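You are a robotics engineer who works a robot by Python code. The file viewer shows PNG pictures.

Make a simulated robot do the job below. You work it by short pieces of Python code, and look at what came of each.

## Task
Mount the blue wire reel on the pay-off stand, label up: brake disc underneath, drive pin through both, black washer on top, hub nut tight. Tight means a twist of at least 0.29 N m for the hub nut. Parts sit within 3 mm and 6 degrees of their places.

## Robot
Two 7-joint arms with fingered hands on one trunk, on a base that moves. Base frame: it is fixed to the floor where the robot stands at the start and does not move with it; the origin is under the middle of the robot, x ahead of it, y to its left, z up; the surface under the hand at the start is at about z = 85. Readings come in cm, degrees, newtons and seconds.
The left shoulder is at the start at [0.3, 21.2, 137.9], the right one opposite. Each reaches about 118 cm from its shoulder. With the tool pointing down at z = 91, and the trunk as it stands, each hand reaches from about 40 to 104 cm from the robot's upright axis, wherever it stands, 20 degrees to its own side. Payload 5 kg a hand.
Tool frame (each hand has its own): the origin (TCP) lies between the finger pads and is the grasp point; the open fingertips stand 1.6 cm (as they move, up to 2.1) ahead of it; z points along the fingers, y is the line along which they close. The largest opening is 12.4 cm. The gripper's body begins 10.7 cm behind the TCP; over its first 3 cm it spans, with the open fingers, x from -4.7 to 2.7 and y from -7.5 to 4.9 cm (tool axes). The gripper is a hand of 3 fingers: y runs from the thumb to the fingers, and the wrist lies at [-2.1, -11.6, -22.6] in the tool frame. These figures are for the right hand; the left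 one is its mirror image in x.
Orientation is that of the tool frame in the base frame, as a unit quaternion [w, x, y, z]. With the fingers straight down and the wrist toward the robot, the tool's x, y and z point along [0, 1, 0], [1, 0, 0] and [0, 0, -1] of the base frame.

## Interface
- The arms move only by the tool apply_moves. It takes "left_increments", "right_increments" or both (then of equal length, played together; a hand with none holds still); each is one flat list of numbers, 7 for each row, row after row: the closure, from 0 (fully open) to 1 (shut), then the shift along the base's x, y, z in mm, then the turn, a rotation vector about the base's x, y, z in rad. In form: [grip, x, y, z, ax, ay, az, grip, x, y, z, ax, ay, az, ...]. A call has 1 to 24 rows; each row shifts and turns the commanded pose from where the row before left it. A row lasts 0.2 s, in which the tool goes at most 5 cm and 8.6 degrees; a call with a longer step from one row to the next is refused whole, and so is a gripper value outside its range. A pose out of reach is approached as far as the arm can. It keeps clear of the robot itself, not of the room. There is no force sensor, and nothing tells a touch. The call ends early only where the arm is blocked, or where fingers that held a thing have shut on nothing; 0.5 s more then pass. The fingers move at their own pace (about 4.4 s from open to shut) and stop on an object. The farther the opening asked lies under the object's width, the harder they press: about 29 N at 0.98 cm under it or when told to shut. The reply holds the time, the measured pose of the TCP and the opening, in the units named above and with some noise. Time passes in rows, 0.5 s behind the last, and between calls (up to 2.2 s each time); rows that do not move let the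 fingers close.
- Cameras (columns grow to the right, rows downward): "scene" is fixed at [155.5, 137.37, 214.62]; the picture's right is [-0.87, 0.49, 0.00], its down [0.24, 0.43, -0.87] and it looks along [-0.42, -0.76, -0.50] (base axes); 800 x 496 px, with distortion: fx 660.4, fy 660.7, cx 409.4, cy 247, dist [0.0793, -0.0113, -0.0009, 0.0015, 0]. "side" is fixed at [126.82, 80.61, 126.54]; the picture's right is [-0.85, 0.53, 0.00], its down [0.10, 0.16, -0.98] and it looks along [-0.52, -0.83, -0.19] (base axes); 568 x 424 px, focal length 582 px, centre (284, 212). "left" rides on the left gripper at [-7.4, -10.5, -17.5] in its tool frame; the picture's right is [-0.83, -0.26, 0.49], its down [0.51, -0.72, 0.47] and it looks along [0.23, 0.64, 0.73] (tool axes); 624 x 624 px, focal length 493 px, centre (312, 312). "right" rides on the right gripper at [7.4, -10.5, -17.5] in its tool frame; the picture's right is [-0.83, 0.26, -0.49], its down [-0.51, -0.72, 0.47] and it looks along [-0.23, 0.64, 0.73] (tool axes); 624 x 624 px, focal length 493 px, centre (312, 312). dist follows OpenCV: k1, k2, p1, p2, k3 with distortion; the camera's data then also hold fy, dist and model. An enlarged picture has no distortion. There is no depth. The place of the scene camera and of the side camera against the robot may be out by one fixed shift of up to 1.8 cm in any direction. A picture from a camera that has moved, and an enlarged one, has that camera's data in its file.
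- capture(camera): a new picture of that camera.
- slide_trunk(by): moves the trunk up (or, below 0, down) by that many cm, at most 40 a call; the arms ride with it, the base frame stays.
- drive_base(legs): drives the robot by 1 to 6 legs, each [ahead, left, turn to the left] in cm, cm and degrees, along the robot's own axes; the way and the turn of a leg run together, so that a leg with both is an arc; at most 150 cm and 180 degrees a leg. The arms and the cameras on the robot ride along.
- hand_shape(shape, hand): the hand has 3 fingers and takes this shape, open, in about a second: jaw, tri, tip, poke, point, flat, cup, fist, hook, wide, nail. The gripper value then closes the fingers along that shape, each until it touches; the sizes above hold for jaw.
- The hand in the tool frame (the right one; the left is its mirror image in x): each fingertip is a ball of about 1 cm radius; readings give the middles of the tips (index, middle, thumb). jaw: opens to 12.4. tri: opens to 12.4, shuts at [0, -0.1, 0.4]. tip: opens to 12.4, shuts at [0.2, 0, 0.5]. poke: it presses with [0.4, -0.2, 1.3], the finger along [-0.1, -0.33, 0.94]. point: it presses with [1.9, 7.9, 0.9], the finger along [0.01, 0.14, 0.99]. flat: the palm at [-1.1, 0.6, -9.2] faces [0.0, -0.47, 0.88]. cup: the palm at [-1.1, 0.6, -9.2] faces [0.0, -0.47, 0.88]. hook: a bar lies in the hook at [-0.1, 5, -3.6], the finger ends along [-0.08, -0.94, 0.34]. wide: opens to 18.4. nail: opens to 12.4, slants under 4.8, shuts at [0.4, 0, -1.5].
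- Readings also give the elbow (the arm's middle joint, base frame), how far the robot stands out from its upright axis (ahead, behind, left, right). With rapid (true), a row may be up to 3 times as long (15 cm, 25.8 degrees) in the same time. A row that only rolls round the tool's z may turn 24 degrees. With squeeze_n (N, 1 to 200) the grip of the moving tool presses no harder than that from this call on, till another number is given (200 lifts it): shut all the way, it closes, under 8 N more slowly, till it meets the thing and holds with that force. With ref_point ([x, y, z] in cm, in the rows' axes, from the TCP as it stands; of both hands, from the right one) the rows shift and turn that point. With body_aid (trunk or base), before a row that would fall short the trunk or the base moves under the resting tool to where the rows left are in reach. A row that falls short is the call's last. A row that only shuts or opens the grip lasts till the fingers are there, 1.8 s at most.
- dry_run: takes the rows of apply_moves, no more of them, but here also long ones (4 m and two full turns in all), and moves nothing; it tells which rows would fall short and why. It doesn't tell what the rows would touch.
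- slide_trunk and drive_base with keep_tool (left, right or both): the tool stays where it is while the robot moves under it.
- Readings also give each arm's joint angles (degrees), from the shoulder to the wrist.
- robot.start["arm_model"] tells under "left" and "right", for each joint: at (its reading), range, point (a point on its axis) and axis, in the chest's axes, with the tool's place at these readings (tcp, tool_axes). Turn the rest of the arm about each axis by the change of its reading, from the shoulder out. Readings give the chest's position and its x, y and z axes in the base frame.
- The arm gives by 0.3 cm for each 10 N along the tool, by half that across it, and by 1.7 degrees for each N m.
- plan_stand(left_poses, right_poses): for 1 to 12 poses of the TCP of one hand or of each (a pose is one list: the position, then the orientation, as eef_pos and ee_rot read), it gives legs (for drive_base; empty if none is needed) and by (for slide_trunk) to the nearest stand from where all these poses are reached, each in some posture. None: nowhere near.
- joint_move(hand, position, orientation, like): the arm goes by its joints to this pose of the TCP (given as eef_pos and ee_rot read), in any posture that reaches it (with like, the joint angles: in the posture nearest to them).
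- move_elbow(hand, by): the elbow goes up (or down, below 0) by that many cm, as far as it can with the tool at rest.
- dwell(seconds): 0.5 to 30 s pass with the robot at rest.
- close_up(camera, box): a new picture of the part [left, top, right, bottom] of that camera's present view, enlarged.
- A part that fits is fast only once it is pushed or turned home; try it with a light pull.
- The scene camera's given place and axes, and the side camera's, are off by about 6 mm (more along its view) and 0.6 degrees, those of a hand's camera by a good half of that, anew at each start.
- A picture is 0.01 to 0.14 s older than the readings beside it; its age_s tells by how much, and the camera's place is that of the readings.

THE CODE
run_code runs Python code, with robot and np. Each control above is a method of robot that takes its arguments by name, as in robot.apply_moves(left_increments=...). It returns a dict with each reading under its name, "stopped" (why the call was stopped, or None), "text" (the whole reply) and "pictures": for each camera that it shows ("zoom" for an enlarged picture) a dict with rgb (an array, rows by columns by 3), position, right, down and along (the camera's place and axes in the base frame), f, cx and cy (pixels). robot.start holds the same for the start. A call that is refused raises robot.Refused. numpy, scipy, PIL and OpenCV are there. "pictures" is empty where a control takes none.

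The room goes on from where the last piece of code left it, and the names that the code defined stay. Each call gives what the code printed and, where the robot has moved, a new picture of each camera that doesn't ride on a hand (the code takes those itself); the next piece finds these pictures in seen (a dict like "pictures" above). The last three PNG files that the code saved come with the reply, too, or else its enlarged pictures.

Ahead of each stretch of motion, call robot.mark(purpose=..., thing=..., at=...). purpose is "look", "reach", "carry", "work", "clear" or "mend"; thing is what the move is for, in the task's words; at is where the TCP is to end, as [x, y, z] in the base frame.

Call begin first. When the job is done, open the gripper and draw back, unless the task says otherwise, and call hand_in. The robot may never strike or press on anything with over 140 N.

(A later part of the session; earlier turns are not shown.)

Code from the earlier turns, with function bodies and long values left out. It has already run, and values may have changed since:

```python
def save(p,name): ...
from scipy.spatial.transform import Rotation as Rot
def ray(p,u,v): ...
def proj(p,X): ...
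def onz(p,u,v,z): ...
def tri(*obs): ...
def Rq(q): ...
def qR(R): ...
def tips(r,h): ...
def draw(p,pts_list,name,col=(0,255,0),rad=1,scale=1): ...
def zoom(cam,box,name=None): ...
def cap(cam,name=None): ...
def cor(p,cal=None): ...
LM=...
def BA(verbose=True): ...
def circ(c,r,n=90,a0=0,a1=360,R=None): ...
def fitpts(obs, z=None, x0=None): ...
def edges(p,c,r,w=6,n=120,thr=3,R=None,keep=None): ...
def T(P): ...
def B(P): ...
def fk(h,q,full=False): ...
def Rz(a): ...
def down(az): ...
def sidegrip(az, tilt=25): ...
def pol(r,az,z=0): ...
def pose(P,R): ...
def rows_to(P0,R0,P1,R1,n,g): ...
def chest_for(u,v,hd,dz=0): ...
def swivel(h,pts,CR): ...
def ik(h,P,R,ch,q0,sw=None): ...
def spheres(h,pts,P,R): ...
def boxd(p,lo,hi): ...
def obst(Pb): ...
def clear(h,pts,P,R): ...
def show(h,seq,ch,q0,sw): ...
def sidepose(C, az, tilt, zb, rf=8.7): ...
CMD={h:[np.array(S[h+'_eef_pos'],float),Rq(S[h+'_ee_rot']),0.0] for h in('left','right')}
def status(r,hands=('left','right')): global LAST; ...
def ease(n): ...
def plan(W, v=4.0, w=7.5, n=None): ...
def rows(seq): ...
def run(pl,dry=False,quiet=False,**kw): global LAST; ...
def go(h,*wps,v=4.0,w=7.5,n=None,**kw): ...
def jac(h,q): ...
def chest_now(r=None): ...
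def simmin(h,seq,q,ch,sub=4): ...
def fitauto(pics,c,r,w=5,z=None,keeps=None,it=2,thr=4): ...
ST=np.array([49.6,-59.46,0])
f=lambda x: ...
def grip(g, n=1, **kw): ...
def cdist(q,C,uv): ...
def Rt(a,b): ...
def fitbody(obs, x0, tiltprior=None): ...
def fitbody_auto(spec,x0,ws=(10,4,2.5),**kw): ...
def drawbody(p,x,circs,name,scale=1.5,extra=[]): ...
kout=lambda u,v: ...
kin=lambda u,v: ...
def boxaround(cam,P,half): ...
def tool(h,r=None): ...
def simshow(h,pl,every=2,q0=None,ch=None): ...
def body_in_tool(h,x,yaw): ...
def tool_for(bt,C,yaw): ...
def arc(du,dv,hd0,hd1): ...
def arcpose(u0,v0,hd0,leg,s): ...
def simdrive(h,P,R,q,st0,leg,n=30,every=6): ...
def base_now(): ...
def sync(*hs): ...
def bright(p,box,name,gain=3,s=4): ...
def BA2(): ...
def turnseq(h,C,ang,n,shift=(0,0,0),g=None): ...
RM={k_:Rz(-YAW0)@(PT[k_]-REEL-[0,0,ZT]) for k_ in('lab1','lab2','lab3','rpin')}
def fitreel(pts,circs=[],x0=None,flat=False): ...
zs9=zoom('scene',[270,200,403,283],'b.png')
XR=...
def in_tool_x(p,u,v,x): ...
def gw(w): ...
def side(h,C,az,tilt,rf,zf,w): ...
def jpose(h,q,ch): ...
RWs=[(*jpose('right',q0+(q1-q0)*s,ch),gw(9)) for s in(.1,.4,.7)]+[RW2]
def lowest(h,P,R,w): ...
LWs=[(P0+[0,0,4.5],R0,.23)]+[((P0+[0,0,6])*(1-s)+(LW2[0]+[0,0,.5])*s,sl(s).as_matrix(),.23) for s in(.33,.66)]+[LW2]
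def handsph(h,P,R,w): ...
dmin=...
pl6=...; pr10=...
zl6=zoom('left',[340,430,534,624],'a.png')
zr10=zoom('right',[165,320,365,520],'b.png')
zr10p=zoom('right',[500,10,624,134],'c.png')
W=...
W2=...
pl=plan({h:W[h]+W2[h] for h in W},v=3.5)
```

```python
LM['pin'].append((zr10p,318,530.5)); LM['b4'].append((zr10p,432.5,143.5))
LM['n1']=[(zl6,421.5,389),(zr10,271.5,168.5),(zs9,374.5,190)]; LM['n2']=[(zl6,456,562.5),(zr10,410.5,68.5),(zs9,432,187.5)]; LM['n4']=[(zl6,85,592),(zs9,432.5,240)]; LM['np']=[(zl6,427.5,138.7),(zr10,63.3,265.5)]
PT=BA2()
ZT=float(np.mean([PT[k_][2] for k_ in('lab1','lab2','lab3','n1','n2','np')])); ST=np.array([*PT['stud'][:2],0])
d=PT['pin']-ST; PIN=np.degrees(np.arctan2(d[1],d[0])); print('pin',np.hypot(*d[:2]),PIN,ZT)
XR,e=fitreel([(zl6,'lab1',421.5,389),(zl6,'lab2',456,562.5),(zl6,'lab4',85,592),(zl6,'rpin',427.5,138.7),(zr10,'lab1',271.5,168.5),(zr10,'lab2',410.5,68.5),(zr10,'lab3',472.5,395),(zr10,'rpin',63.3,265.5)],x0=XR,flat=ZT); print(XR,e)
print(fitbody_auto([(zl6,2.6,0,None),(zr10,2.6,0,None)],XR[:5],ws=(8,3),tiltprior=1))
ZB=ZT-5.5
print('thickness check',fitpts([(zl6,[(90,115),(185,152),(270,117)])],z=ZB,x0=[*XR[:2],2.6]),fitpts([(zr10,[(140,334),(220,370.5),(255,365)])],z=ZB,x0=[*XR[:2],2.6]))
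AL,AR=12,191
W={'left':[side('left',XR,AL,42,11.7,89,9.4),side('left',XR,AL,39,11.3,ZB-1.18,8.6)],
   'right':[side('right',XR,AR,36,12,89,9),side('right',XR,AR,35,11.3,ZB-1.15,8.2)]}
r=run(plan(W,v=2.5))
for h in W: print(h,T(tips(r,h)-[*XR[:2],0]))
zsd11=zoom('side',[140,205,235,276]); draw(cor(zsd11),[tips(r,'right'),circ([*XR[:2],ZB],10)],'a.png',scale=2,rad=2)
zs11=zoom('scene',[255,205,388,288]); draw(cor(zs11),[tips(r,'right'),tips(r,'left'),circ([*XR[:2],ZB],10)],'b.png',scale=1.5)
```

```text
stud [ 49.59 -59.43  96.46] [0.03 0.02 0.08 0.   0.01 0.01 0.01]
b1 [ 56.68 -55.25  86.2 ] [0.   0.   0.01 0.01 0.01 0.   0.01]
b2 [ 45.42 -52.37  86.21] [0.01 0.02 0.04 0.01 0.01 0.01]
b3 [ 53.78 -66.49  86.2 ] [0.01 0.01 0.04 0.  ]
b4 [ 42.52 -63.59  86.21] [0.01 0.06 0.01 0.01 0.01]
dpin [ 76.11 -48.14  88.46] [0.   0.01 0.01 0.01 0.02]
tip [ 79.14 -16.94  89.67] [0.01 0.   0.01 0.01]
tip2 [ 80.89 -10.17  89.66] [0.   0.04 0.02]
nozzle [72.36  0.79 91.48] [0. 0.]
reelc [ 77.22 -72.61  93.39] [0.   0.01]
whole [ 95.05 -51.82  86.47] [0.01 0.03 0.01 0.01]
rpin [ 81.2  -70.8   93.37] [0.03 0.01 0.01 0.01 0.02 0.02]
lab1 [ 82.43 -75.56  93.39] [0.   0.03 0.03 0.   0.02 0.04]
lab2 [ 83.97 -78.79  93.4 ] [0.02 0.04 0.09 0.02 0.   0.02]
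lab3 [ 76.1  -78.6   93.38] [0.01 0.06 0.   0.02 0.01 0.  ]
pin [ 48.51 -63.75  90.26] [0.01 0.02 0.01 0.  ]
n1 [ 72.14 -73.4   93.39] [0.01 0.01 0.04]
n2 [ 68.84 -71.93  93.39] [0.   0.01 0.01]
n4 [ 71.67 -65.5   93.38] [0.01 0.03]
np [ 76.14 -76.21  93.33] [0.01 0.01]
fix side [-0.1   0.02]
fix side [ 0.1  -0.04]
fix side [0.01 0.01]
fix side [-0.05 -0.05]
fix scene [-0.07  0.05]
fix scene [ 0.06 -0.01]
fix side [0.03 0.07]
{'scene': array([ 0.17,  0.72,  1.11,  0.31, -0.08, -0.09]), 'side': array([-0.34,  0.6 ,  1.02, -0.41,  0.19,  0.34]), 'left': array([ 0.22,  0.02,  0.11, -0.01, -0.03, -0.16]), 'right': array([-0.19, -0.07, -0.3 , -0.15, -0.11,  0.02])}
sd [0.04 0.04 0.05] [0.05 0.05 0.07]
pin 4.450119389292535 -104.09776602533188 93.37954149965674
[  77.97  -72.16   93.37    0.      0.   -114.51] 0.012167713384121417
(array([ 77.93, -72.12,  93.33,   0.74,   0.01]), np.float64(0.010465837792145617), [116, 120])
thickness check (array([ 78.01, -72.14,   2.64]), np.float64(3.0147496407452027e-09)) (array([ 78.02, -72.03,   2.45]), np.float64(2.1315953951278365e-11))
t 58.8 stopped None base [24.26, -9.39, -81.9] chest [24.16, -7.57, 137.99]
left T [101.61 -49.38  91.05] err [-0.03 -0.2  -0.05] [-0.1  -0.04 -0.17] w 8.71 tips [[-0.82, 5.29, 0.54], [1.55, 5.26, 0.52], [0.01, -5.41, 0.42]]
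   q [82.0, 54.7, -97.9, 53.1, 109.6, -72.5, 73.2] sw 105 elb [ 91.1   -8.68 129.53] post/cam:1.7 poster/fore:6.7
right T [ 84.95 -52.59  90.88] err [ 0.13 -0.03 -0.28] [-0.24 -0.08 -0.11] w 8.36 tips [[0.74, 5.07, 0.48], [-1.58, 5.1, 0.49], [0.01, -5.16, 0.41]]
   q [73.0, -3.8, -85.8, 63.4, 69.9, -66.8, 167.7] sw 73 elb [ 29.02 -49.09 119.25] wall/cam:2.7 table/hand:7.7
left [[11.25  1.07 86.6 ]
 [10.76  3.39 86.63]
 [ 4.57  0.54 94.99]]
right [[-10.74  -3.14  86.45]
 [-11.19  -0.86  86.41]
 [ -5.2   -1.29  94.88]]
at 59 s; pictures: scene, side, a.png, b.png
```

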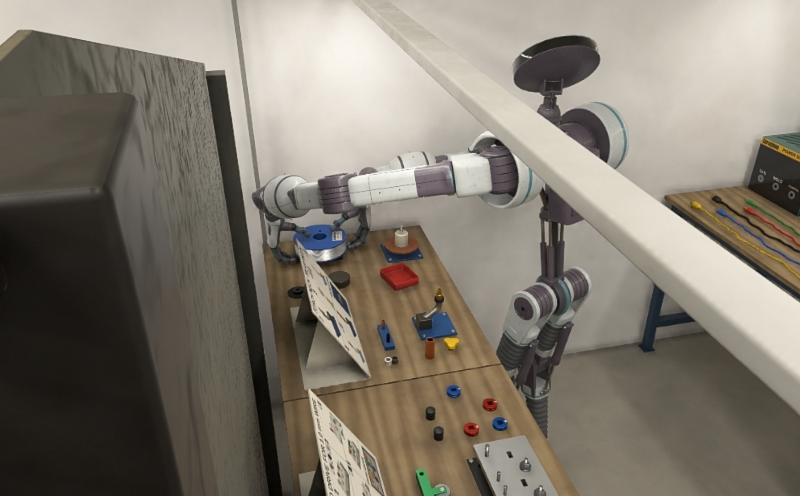

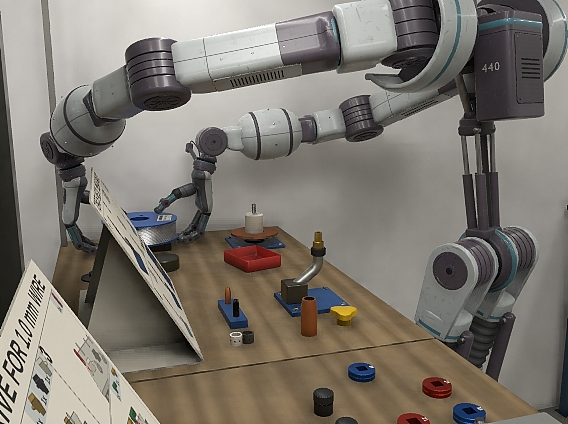

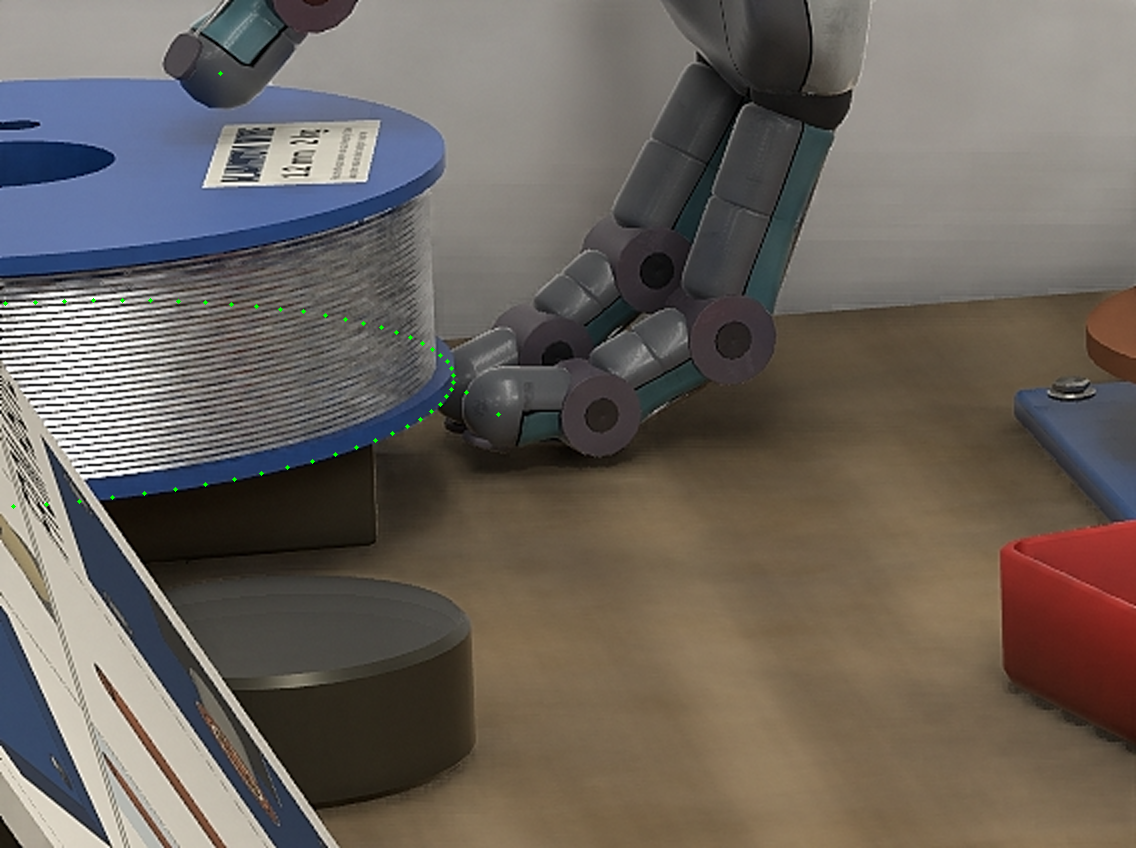

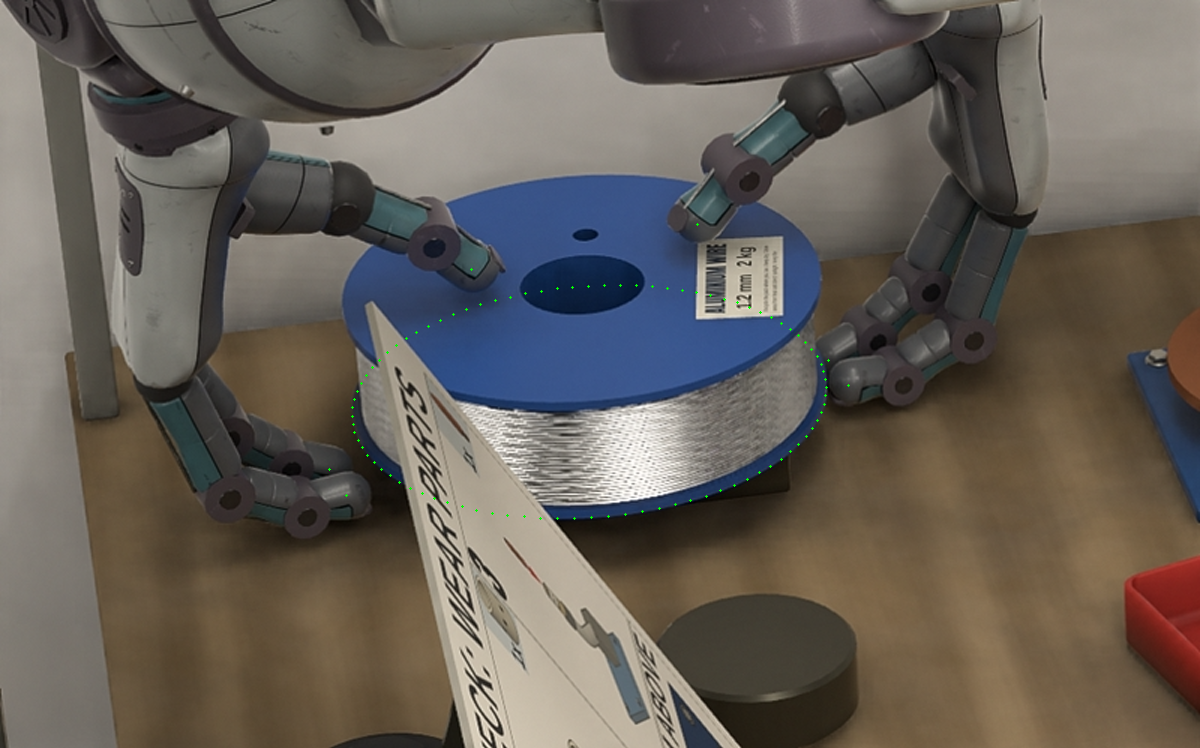

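```python
W={'left':[side('left',XR,AL,34,8.9,86.62,8.0)],'right':[side('right',XR,AR,33,9.0,86.76,7.9)]}
r=run(plan(W,v=1.0,w=2.5))
for h in W: print(h,T(tips(r,h)-[*XR[:2],0]))
r=grip({'left':1.0,'right':1.0},squeeze_n=200)
for h in W: print(h,T(tips(r,h)-[*XR[:2],0]))
zsd11=zoom('side',[140,205,235,276]); draw(cor(zsd11),[tips(r,'right'),circ([*XR[:2],ZB],10)],'a.png',scale=2,rad=2)
zs11=zoom('scene',[255,205,388,288]); draw(cor(zs11),[tips(r,'right'),tips(r,'left'),circ([*XR[:2],ZB],10)],'b.png',scale=1.5)
```

```text
t 60.0 stopped None base [24.25, -9.39, -81.9] chest [24.14, -7.59, 137.99]
left T [ 99.76 -49.74  91.04] err [-0.08 -0.17  0.03] [-0.13 -0.26  0.16] w 8.06 tips [[-0.72, 5.09, 0.47], [1.63, 5.08, 0.47], [0.06, -5.26, 0.29]]
   q [81.3, 54.2, -98.0, 52.0, 114.9, -73.4, 71.1] sw 105 elb [ 90.67  -9.04 129.08] post/cam:1.9 poster/fore:6.3
right T [ 86.84 -52.25  90.98] err [-0.01 -0.05 -0.17] [-0.25 -0.04 -0.15] w 8.1 tips [[0.76, 4.97, 0.5], [-1.61, 5.06, 0.53], [0.06, -5.1, 0.41]]
   q [72.9, -5.7, -85.9, 60.6, 70.6, -64.5, 166.5] sw 72 elb [ 30.05 -48.41 118.94] wall/cam:2.9 table/hand:7.5
left [[ 8.96  0.74 86.57]
 [ 8.46  3.03 86.57]
 [ 3.24  0.32 95.22]]
right [[-8.63 -2.78 86.54]
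 [-9.1  -0.45 86.44]
 [-3.47 -1.04 95.04]]
t 61.9 stopped None base [24.26, -9.39, -81.9] chest [24.16, -7.65, 138.14]
left T [ 99.92 -49.79  91.09] err [ 0.07 -0.26  0.08] [-0.11  0.83  0.16] w 6.07 tips [[-0.81, 4.56, 0.5], [1.57, 4.27, 0.5], [0.01, -3.87, 0.41]]
   q [81.0, 53.9, -97.6, 51.1, 115.8, -73.9, 70.1] sw 105 elb [ 90.42  -9.29 129.04] post/cam:1.6 poster/fore:6.3
right T [ 87.03 -52.27  91.  ] err [ 0.17 -0.12 -0.15] [-0.1  -0.88  0.03] w 6.06 tips [[0.88, 4.45, 0.38], [-1.62, 4.27, 0.35], [-0.05, -3.85, 0.32]]
   q [72.7, -5.4, -85.7, 61.1, 70.5, -63.7, 166.5] sw 72 elb [ 30.   -48.36 118.68] wall/cam:2.7 table/hand:7.4
left [[ 8.75  0.51 87.  ]
 [ 8.1   2.81 87.24]
 [ 4.14  0.38 94.1 ]]
right [[-8.18 -2.86 87.03]
 [-8.59 -0.4  87.2 ]
 [-4.08 -1.11 94.09]]
at 62 s; pictures: scene, side, a.png, b.png
```

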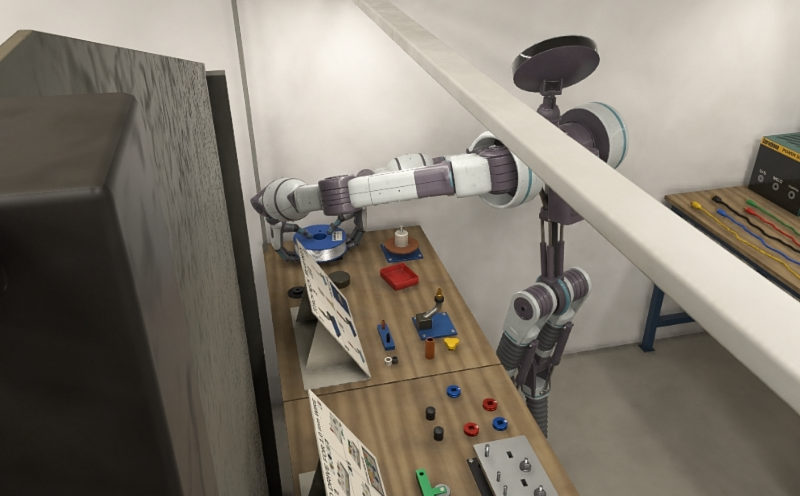

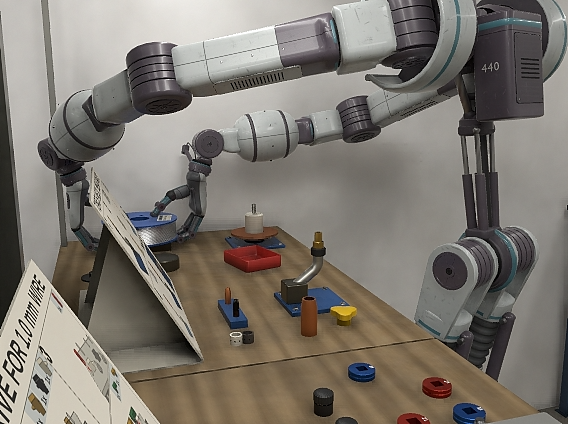

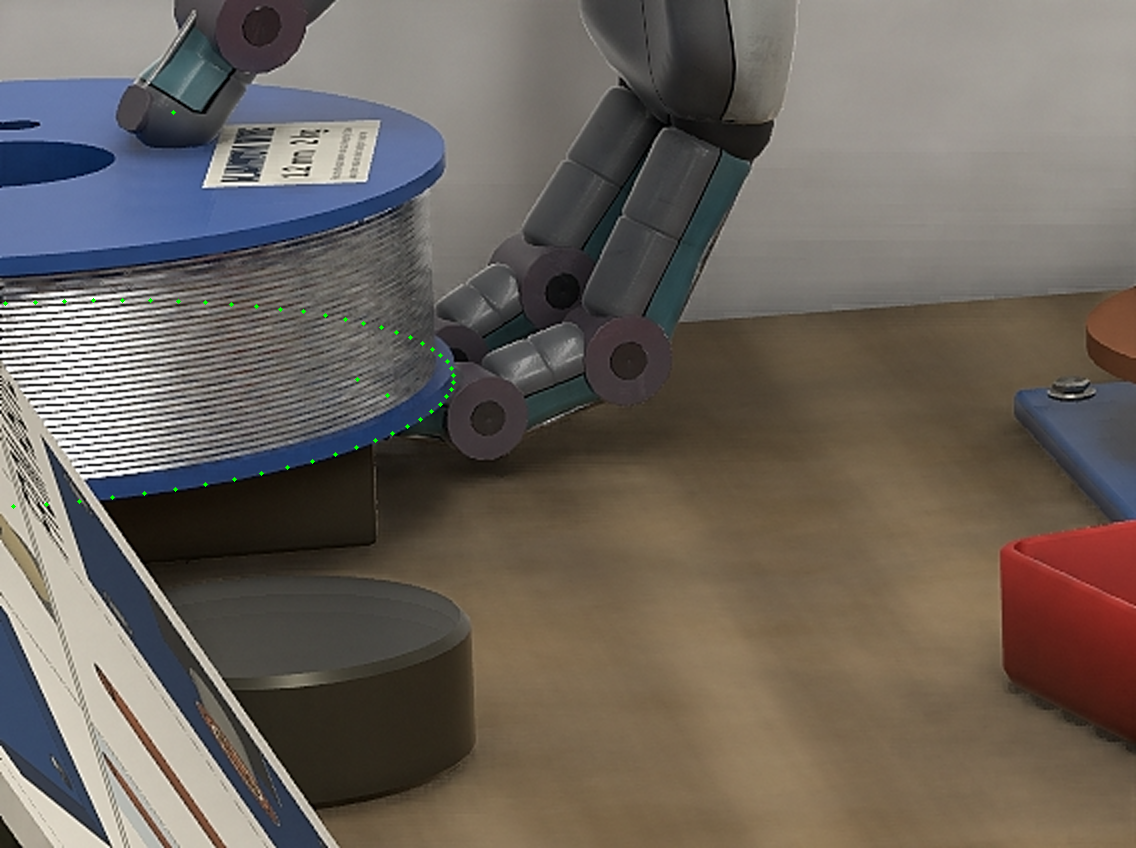

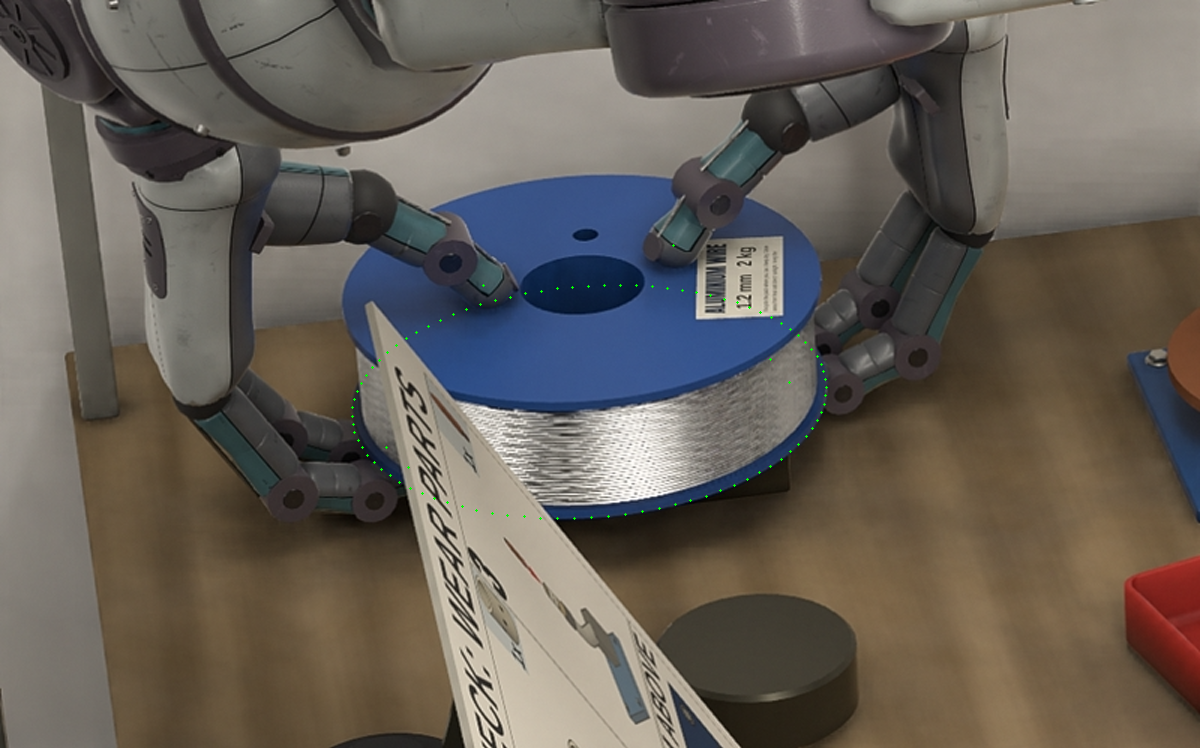

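```python
def rigid(C,steps,hands=('left','right')):
    # steps: list of (shift, rotation matrix) about C, from the present commanded poses
    return {h:[(np.array(C)+Rm@(CMD[h][0]-C)+np.array(d),Rm@CMD[h][1],CMD[h][2]) for d,Rm in steps] for h in hands}
robot.mark(purpose='carry',thing='blue wire reel',at=[float(x) for x in side('right',ST,AR+10.4,33,9.0,87.5,7.9)[0]])
r=run(plan(rigid(XR[:3],[([0,0,2.5],np.eye(3))]),v=0.8))
for h in W: print(h,T(tips(r,h)-[*XR[:2],0]))
pl7=cap('left','a.png'); pr12=cap('right','b.png')
zsd12=zoom('side',[105,195,205,270]); draw(cor(zsd12),[circ([*XR[:2],ZB+2.2],10),circ([*XR[:2],ZT+2.2],10)],'c.png',scale=2)
```

```text
t 63.4 stopped None base [24.26, -9.39, -81.9] chest [24.37, -7.98, 138.13]
left T [ 99.81 -49.75  93.38] err [-0.03 -0.19 -0.13] [-0.14  1.23  0.09] w 6.02 tips [[-0.86, 4.57, 0.47], [1.53, 4.27, 0.62], [0.14, -3.77, 0.27]]
   q [82.6, 55.4, -96.9, 53.5, 115.0, -75.5, 71.7] sw 103 elb [ 91.18  -8.34 130.29] post/cam:1.6 poster/fore:7.2
right T [ 87.04 -52.3   93.47] err [ 0.17 -0.15 -0.18] [-0.28 -1.05  0.03] w 5.89 tips [[0.87, 4.58, 0.39], [-1.53, 4.39, 0.53], [-0.01, -3.71, 0.33]]
   q [73.8, -4.5, -84.5, 63.6, 70.5, -65.4, 167.7] sw 72 elb [ 29.63 -49.   119.91] wall/cam:2.8 table/hand:9.8
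left [[ 8.65  0.5  89.29]
 [ 7.87  2.78 89.45]
 [ 4.19  0.59 96.4 ]]
right [[-8.22 -2.9  89.38]
 [-8.47 -0.51 89.46]
 [-4.14 -1.18 96.44]]
at 63 s; pictures: scene, side, a.png, b.png, c.png
```

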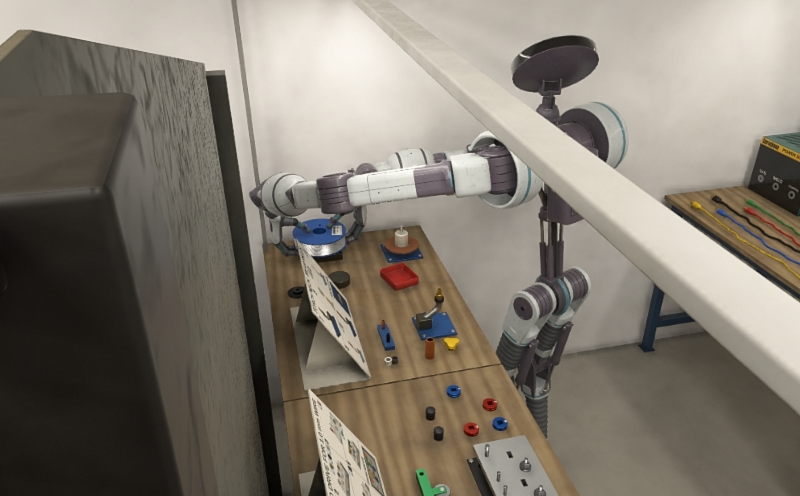

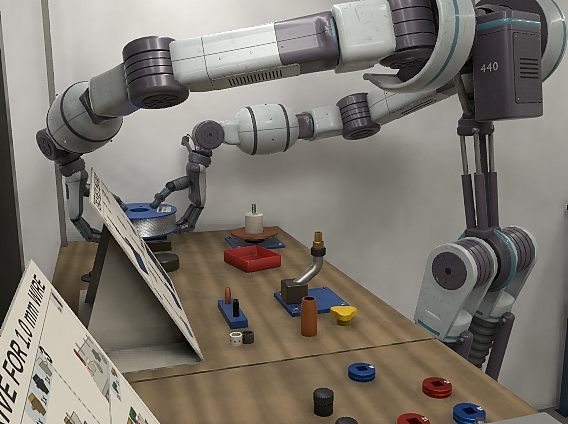

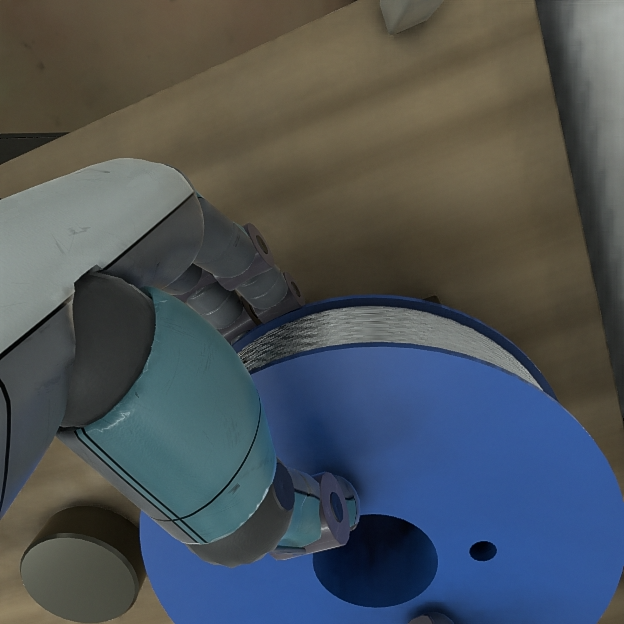

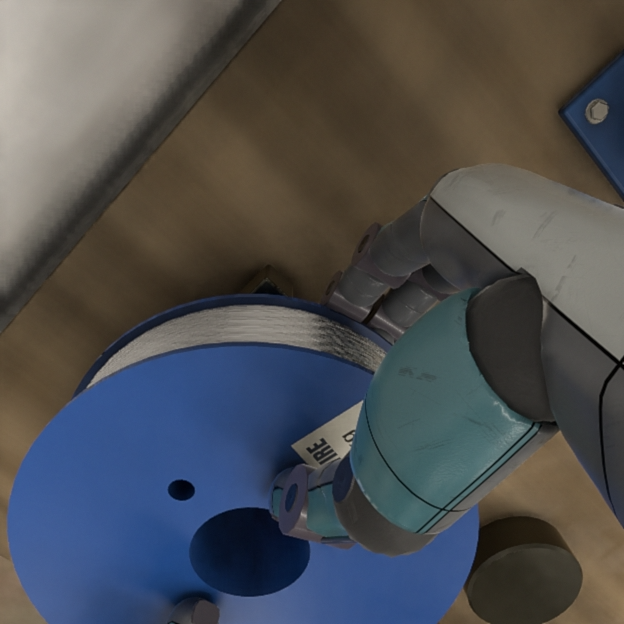

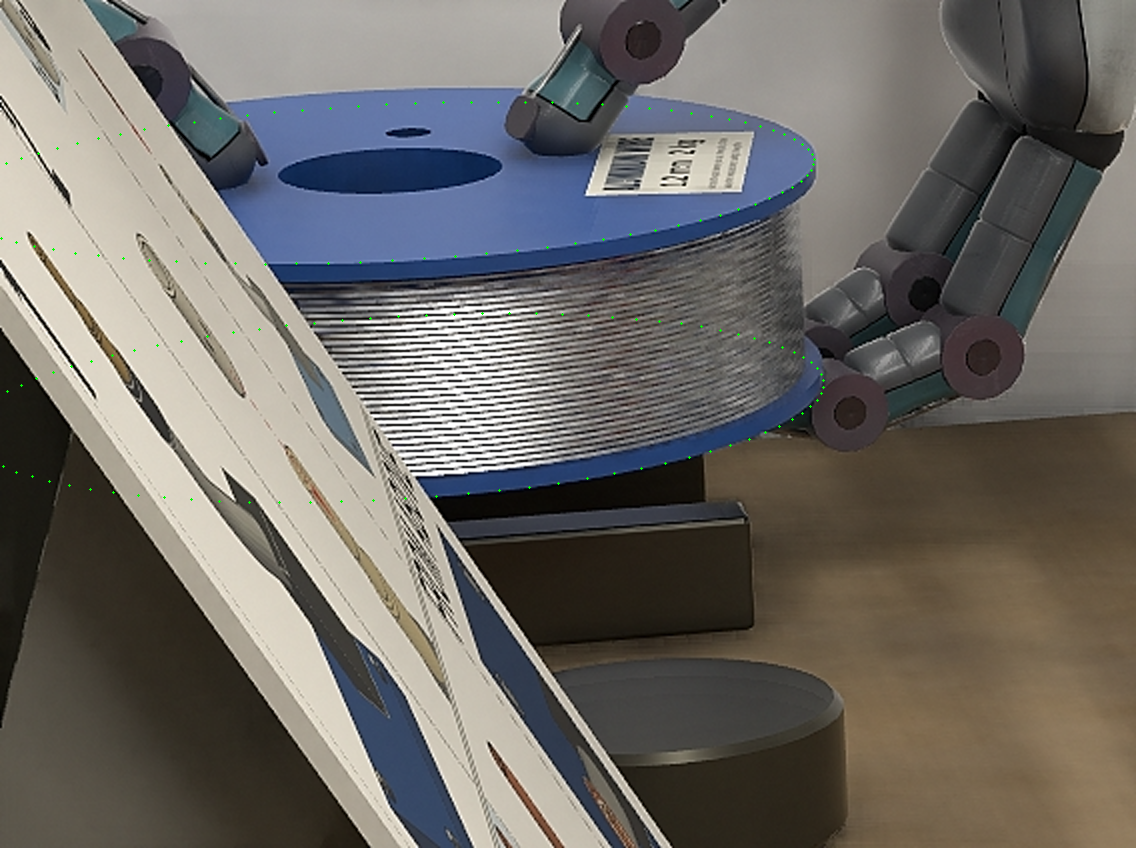

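```python
C0=np.array([*XR[:2],ZT+2.3]); D=ST-[*XR[:2],0]; print(T(D)); dy=PIN-XR[5]
steps=[(B([-2,1,6]),Rz(dy*.2)),(B([-8,3,10.2]),Rz(dy*.6)),(B([-18,4.7,10.2]),Rz(dy))]
plf=plan(rigid(C0,steps+[(D+[0,0,10],Rz(dy)),(D+[0,0,-1.5],Rz(dy))]),v=3)
simshow('right',plf,2)
pl=plan(rigid(C0,steps),v=2.6); run(pl,dry=True)
r=run(pl)
```

```text
[-30.64   5.33   0.  ]
1 [ 86. -52.  97.] [ 76.  -3. -84.  68.  72. -69. 169.] sw 73 [ 29. -51. 121.] wall/cam:3.1 table/hand:13.4
3 [ 84. -51. 101.] [ 78.   1. -82.  75.  73. -72. 170.] sw 73 [ 27. -53. 123.] wall/cam:3.6 table/hand:17.9
5 [ 79. -50. 104.] [ 79.   7. -82.  85.  75. -74. 171.] sw 74 [ 22. -55. 124.] wall/elbow:4.3 table/hand:20.4
7 [ 74. -49. 104.] [ 78.  13. -82.  93.  75. -75. 171.] sw 74 [ 17. -56. 123.] wall/elbow:3.0 table/hand:20.4
9 [ 68. -49. 104.] [ 77.  19. -82. 101.  76. -75. 170.] sw 75 [ 12. -57. 123.] wall/elbow:2.1 table/hand:20.4
11 [ 61. -48. 104.] [ 76.  28. -81. 111.  76. -75. 171.] sw 76 [  4. -57. 123.] wall/elbow:1.9 table/hand:20.3
13 [ 57. -48. 104.] [ 76.  33. -81. 115.  76. -75. 171.] sw 77 [  0. -57. 123.] wall/elbow:2.3 table/hand:20.4
15 [ 57. -48. 100.] [ 73.  33. -83. 114.  73. -73. 170.] sw 77 [  0. -56. 122.] wall/elbow:2.9 table/hand:16.9
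17 [ 57. -48.  94.] [ 69.  32. -86. 110.  69. -69. 167.] sw 78 [  0. -55. 119.] wall/elbow:4.1 table/hand:10.4
18 [ 57. -48.  92.] [ 68.  32. -86. 109.  68. -68. 167.] sw 78 [  0. -55. 118.] wall/elbow:4.4 table/hand:9.0
12 rows: every row is in reach
left fingertips at the last pose, as now bent (base frame): [[70.3, -63.2, 99.7], [69.7, -60.8, 99.8], [65.7, -62.8, 106.6]]
right fingertips at the last pose, as now bent (base frame): [[53.2, -65.4, 99.8], [53.0, -63.0, 99.8], [57.4, -63.9, 106.7]]
t 66.3 stopped None base [24.26, -9.39, -81.9] chest [24.32, -7.81, 138.27]
left T [ 81.53 -43.91 103.54] err [-0.   -0.2  -0.17] [-0.06  1.16  0.05] w 6.01 tips [[-0.81, 4.56, 0.56], [1.52, 4.26, 0.47], [-0.13, -3.82, 0.36]]
   q [91.3, 73.8, -98.4, 101.6, 104.6, -68.2, 113.1] sw 98 elb [ 93.54   6.25 135.85] poster/fore:13.4 cab/elbow:14.2
right T [ 69.38 -48.72 103.58] err [ 0.14 -0.11 -0.27] [ 0.19 -1.53 -0.14] w 5.89 tips [[0.87, 4.58, 0.39], [-1.59, 4.33, 0.58], [0.16, -3.53, 0.28]]
   q [77.2, 18.2, -81.9, 99.2, 75.8, -73.4, 169.4] sw 75 elb [ 12.51 -56.54 123.03] wall/elbow:2.5 table/hand:19.8
at 66 s; pictures: scene, side
```

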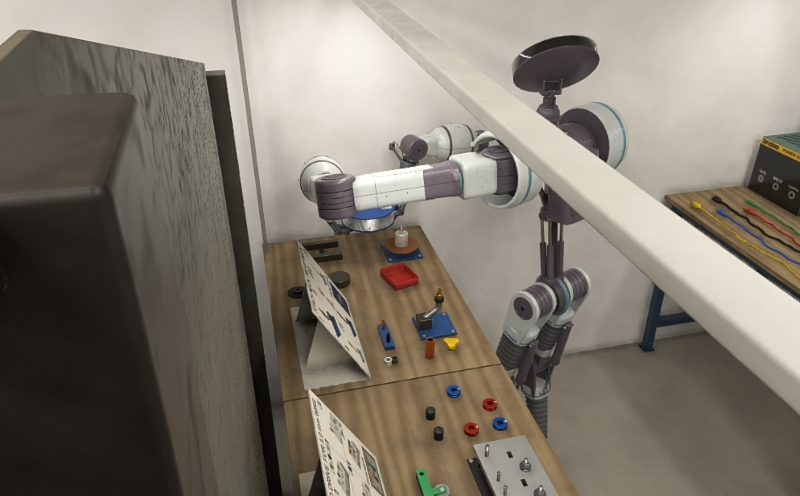

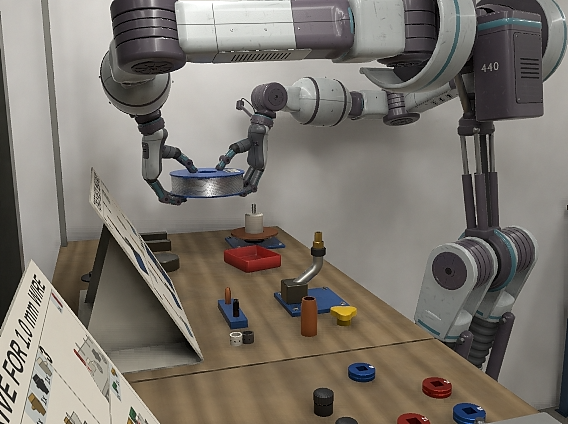

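```python
C1=C0+B([-18,4.7,10.2])
def reelpics(C):
    a=zoom('left',[304,304,624,624]); b=zoom('right',[0,294,330,624]); c=zoom('side',boxaround('side',C-[0,0,3.5],55)); return a,b,c
def drawreel(p,x,name,scale=1.5,extra=[]):
    R=Rt(x[3],x[4])@Rz(x[5]); drawbody(p,x,[(10,0),(2.6,0),(10,-5.5)],name,scale,[x[:3]+R@m for m in RM.values()]+extra)
za,zb,zc=reelpics(C1)
x1=np.array([*C1,-1,0,PIN])
drawreel(za,x1,'a.png'); drawreel(zb,x1,'b.png'); drawreel(zc,x1,'c.png',2)
```

```text
at 66 s; pictures: a.png, b.png, c.png
```

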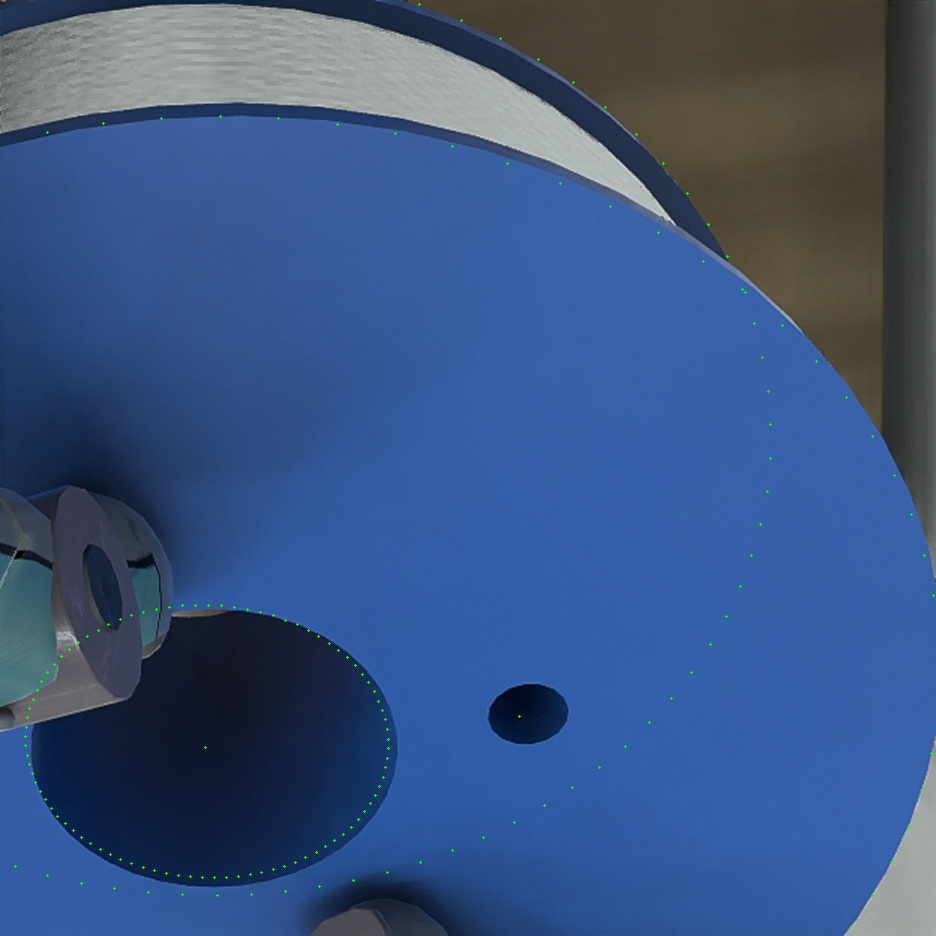

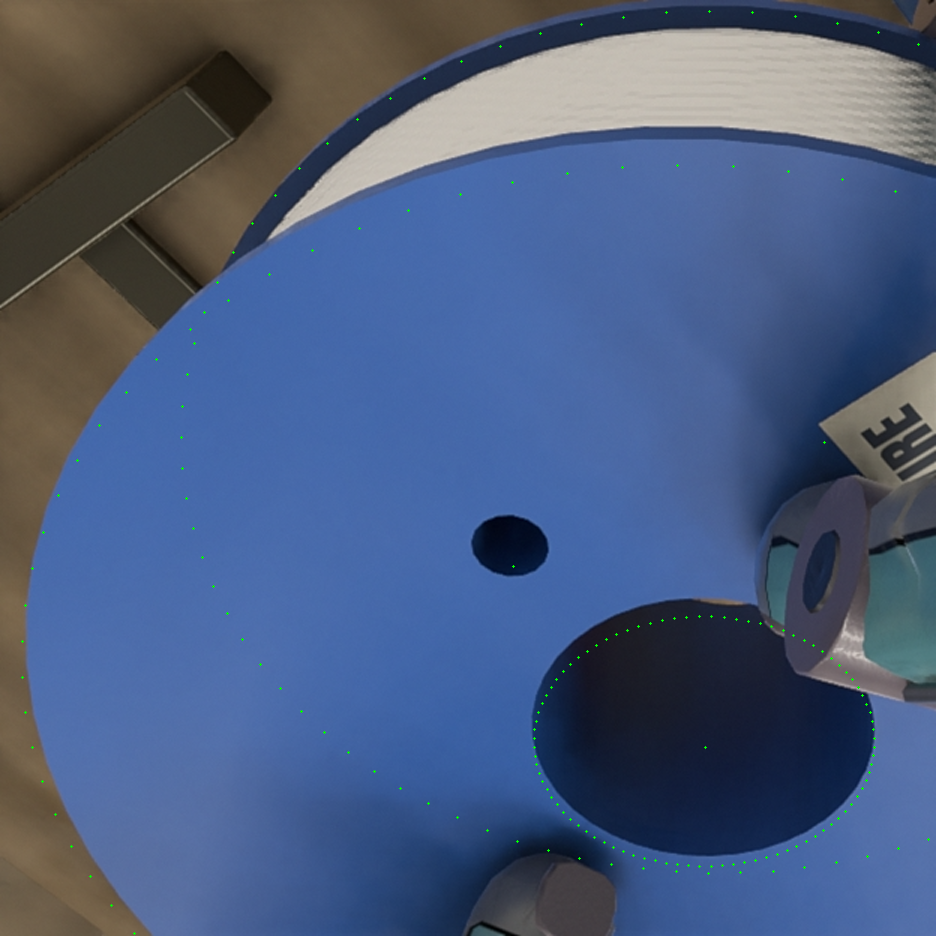

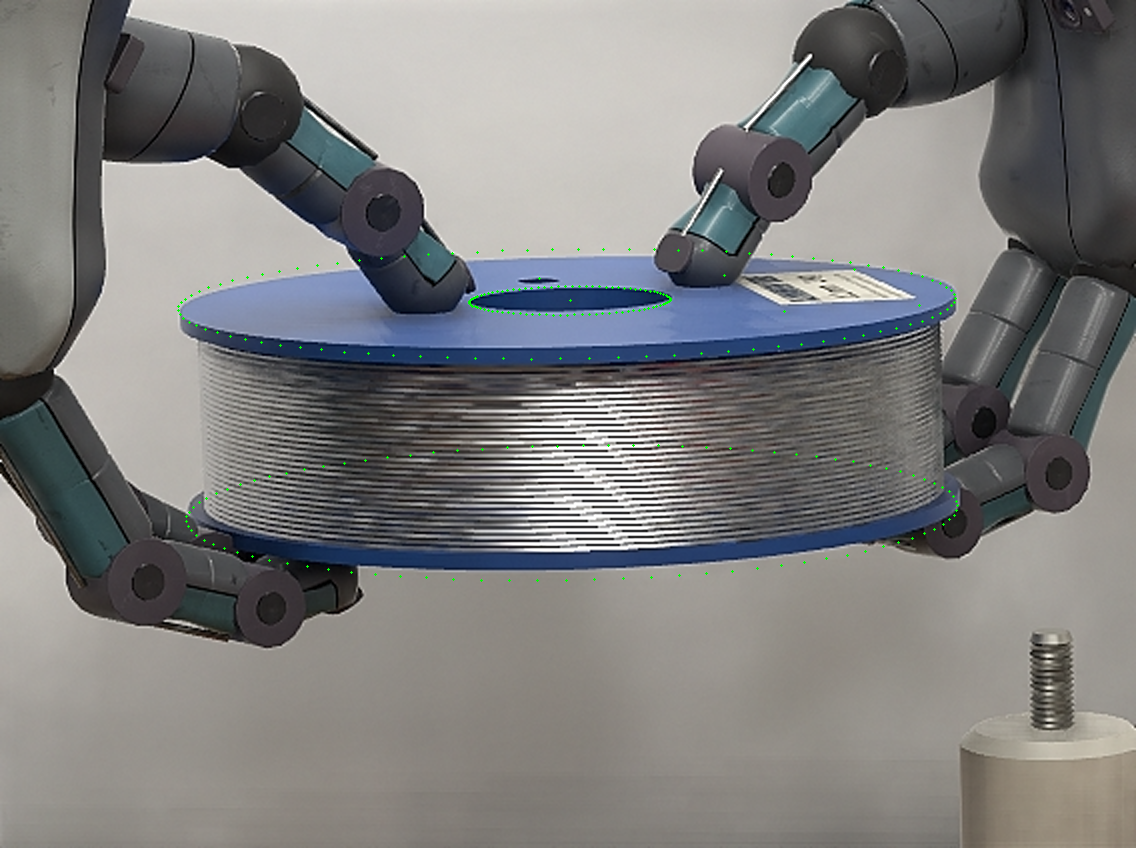

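```python
A=lambda L,s: np.array(L,float)/s
x1,e=fitreel([(za,'rpin',528.5/1.5,714/1.5),(zb,'rpin',510/1.5,545.5/1.5),(zb,'lab1',819/1.5,424.5/1.5),(zc,'rpin',538/2,280/2)],
 [(za,2.6,0,A([(31,752),(397,746),(215,887),(300,625)],1.5)),(za,10,0,A([(235,115),(885,440),(844,935)],1.5)),
  (zb,2.6,0,A([(532,722),(706,856),(875,735),(680,599)],1.5)),(zb,10,0,A([(680,139),(26,635),(148,935)],1.5)),
  (zc,10,0,A([(180,313),(956,294),(570,346),(570,257)],2)),(zc,10,-5.5,A([(560,569.5),(350,565),(800,555)],2)),(zc,2.6,0,A([(469,301),(671,297)],2))],x0=x1)
print(C1,x1,e)
Rc=Rz(PIN)@(Rt(x1[3],x1[4])@Rz(x1[5])).T; print(np.degrees(Rot.from_matrix(Rc).as_rotvec()))
tg=ST+[0,0,100.7]; d=tg-x1[:3]
steps=[([d[0]*.93,d[1]*.93,-.3],Rc),([d[0],d[1],d[2]*.5],Rc),(d,Rc)]
pl=plan(rigid(x1[:3],steps),v=2.2); simshow('right',pl,3)
r=run(pl)
za,zb,zc=reelpics(tg); x2=np.array([*tg,0,0,PIN]); zd=zoom('scene',boxaround('scene',tg-[0,0,5],66))
drawreel(za,x2,'a.png'); drawreel(zb,x2,'b.png'); drawreel(zc,x2,'c.png',2,[circ(ST+[0,0,93.5],2.5,30),circ(ST+[0,0,88.55],2.5,30)])
```

```text
[ 61.69 -63.16 105.88] [  61.54  -63.31  105.87    0.52   -0.16 -103.64] 0.048557878880505924
[-0.52  0.16 -0.45]
2 [ 64. -48. 104.] [ 77.  25. -82. 107.  76. -75. 171.] sw 76 [  7. -57. 123.] wall/elbow:2.0 table/hand:20.4
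5 [ 58. -48. 104.] [ 76.  31. -82. 114.  75. -75. 172.] sw 77 [  2. -57. 123.] wall/elbow:2.2 table/hand:20.2
8 [ 57. -48.  99.] [ 73.  32. -84. 114.  72. -72. 170.] sw 78 [  0. -56. 122.] wall/elbow:3.0 table/hand:16.2
9 [ 57. -48.  99.] [ 73.  32. -84. 113.  71. -71. 170.] sw 78 [  0. -56. 121.] wall/elbow:3.2 table/hand:15.5
t 68.8 stopped None base [24.26, -9.39, -81.9] chest [24.22, -7.81, 138.02]
left T [ 68.91 -43.23  98.37] err [-0.12 -0.22 -0.15] [-0.11  1.14 -0.22] w 6.01 tips [[-0.81, 4.56, 0.56], [1.52, 4.26, 0.47], [0.02, -3.84, 0.24]]
   q [88.6, 70.6, -102.7, 114.3, 94.8, -58.3, 128.7] sw 100 elb [ 93.61   3.36 134.32] tray/hand:13.1 cab/elbow:14.4
right T [ 56.89 -47.82  98.6 ] err [ 0.22 -0.06 -0.11] [ 0.04 -1.44 -0.03] w 5.84 tips [[0.8, 4.51, 0.37], [-1.47, 4.47, 0.53], [-0.02, -3.56, 0.37]]
   q [72.4, 32.8, -84.0, 113.3, 71.3, -70.2, 169.6] sw 78 elb [ -0.35 -55.66 120.65] wall/elbow:3.3 table/hand:15.1
at 69 s; pictures: scene, side, a.png, b.png, c.png
```

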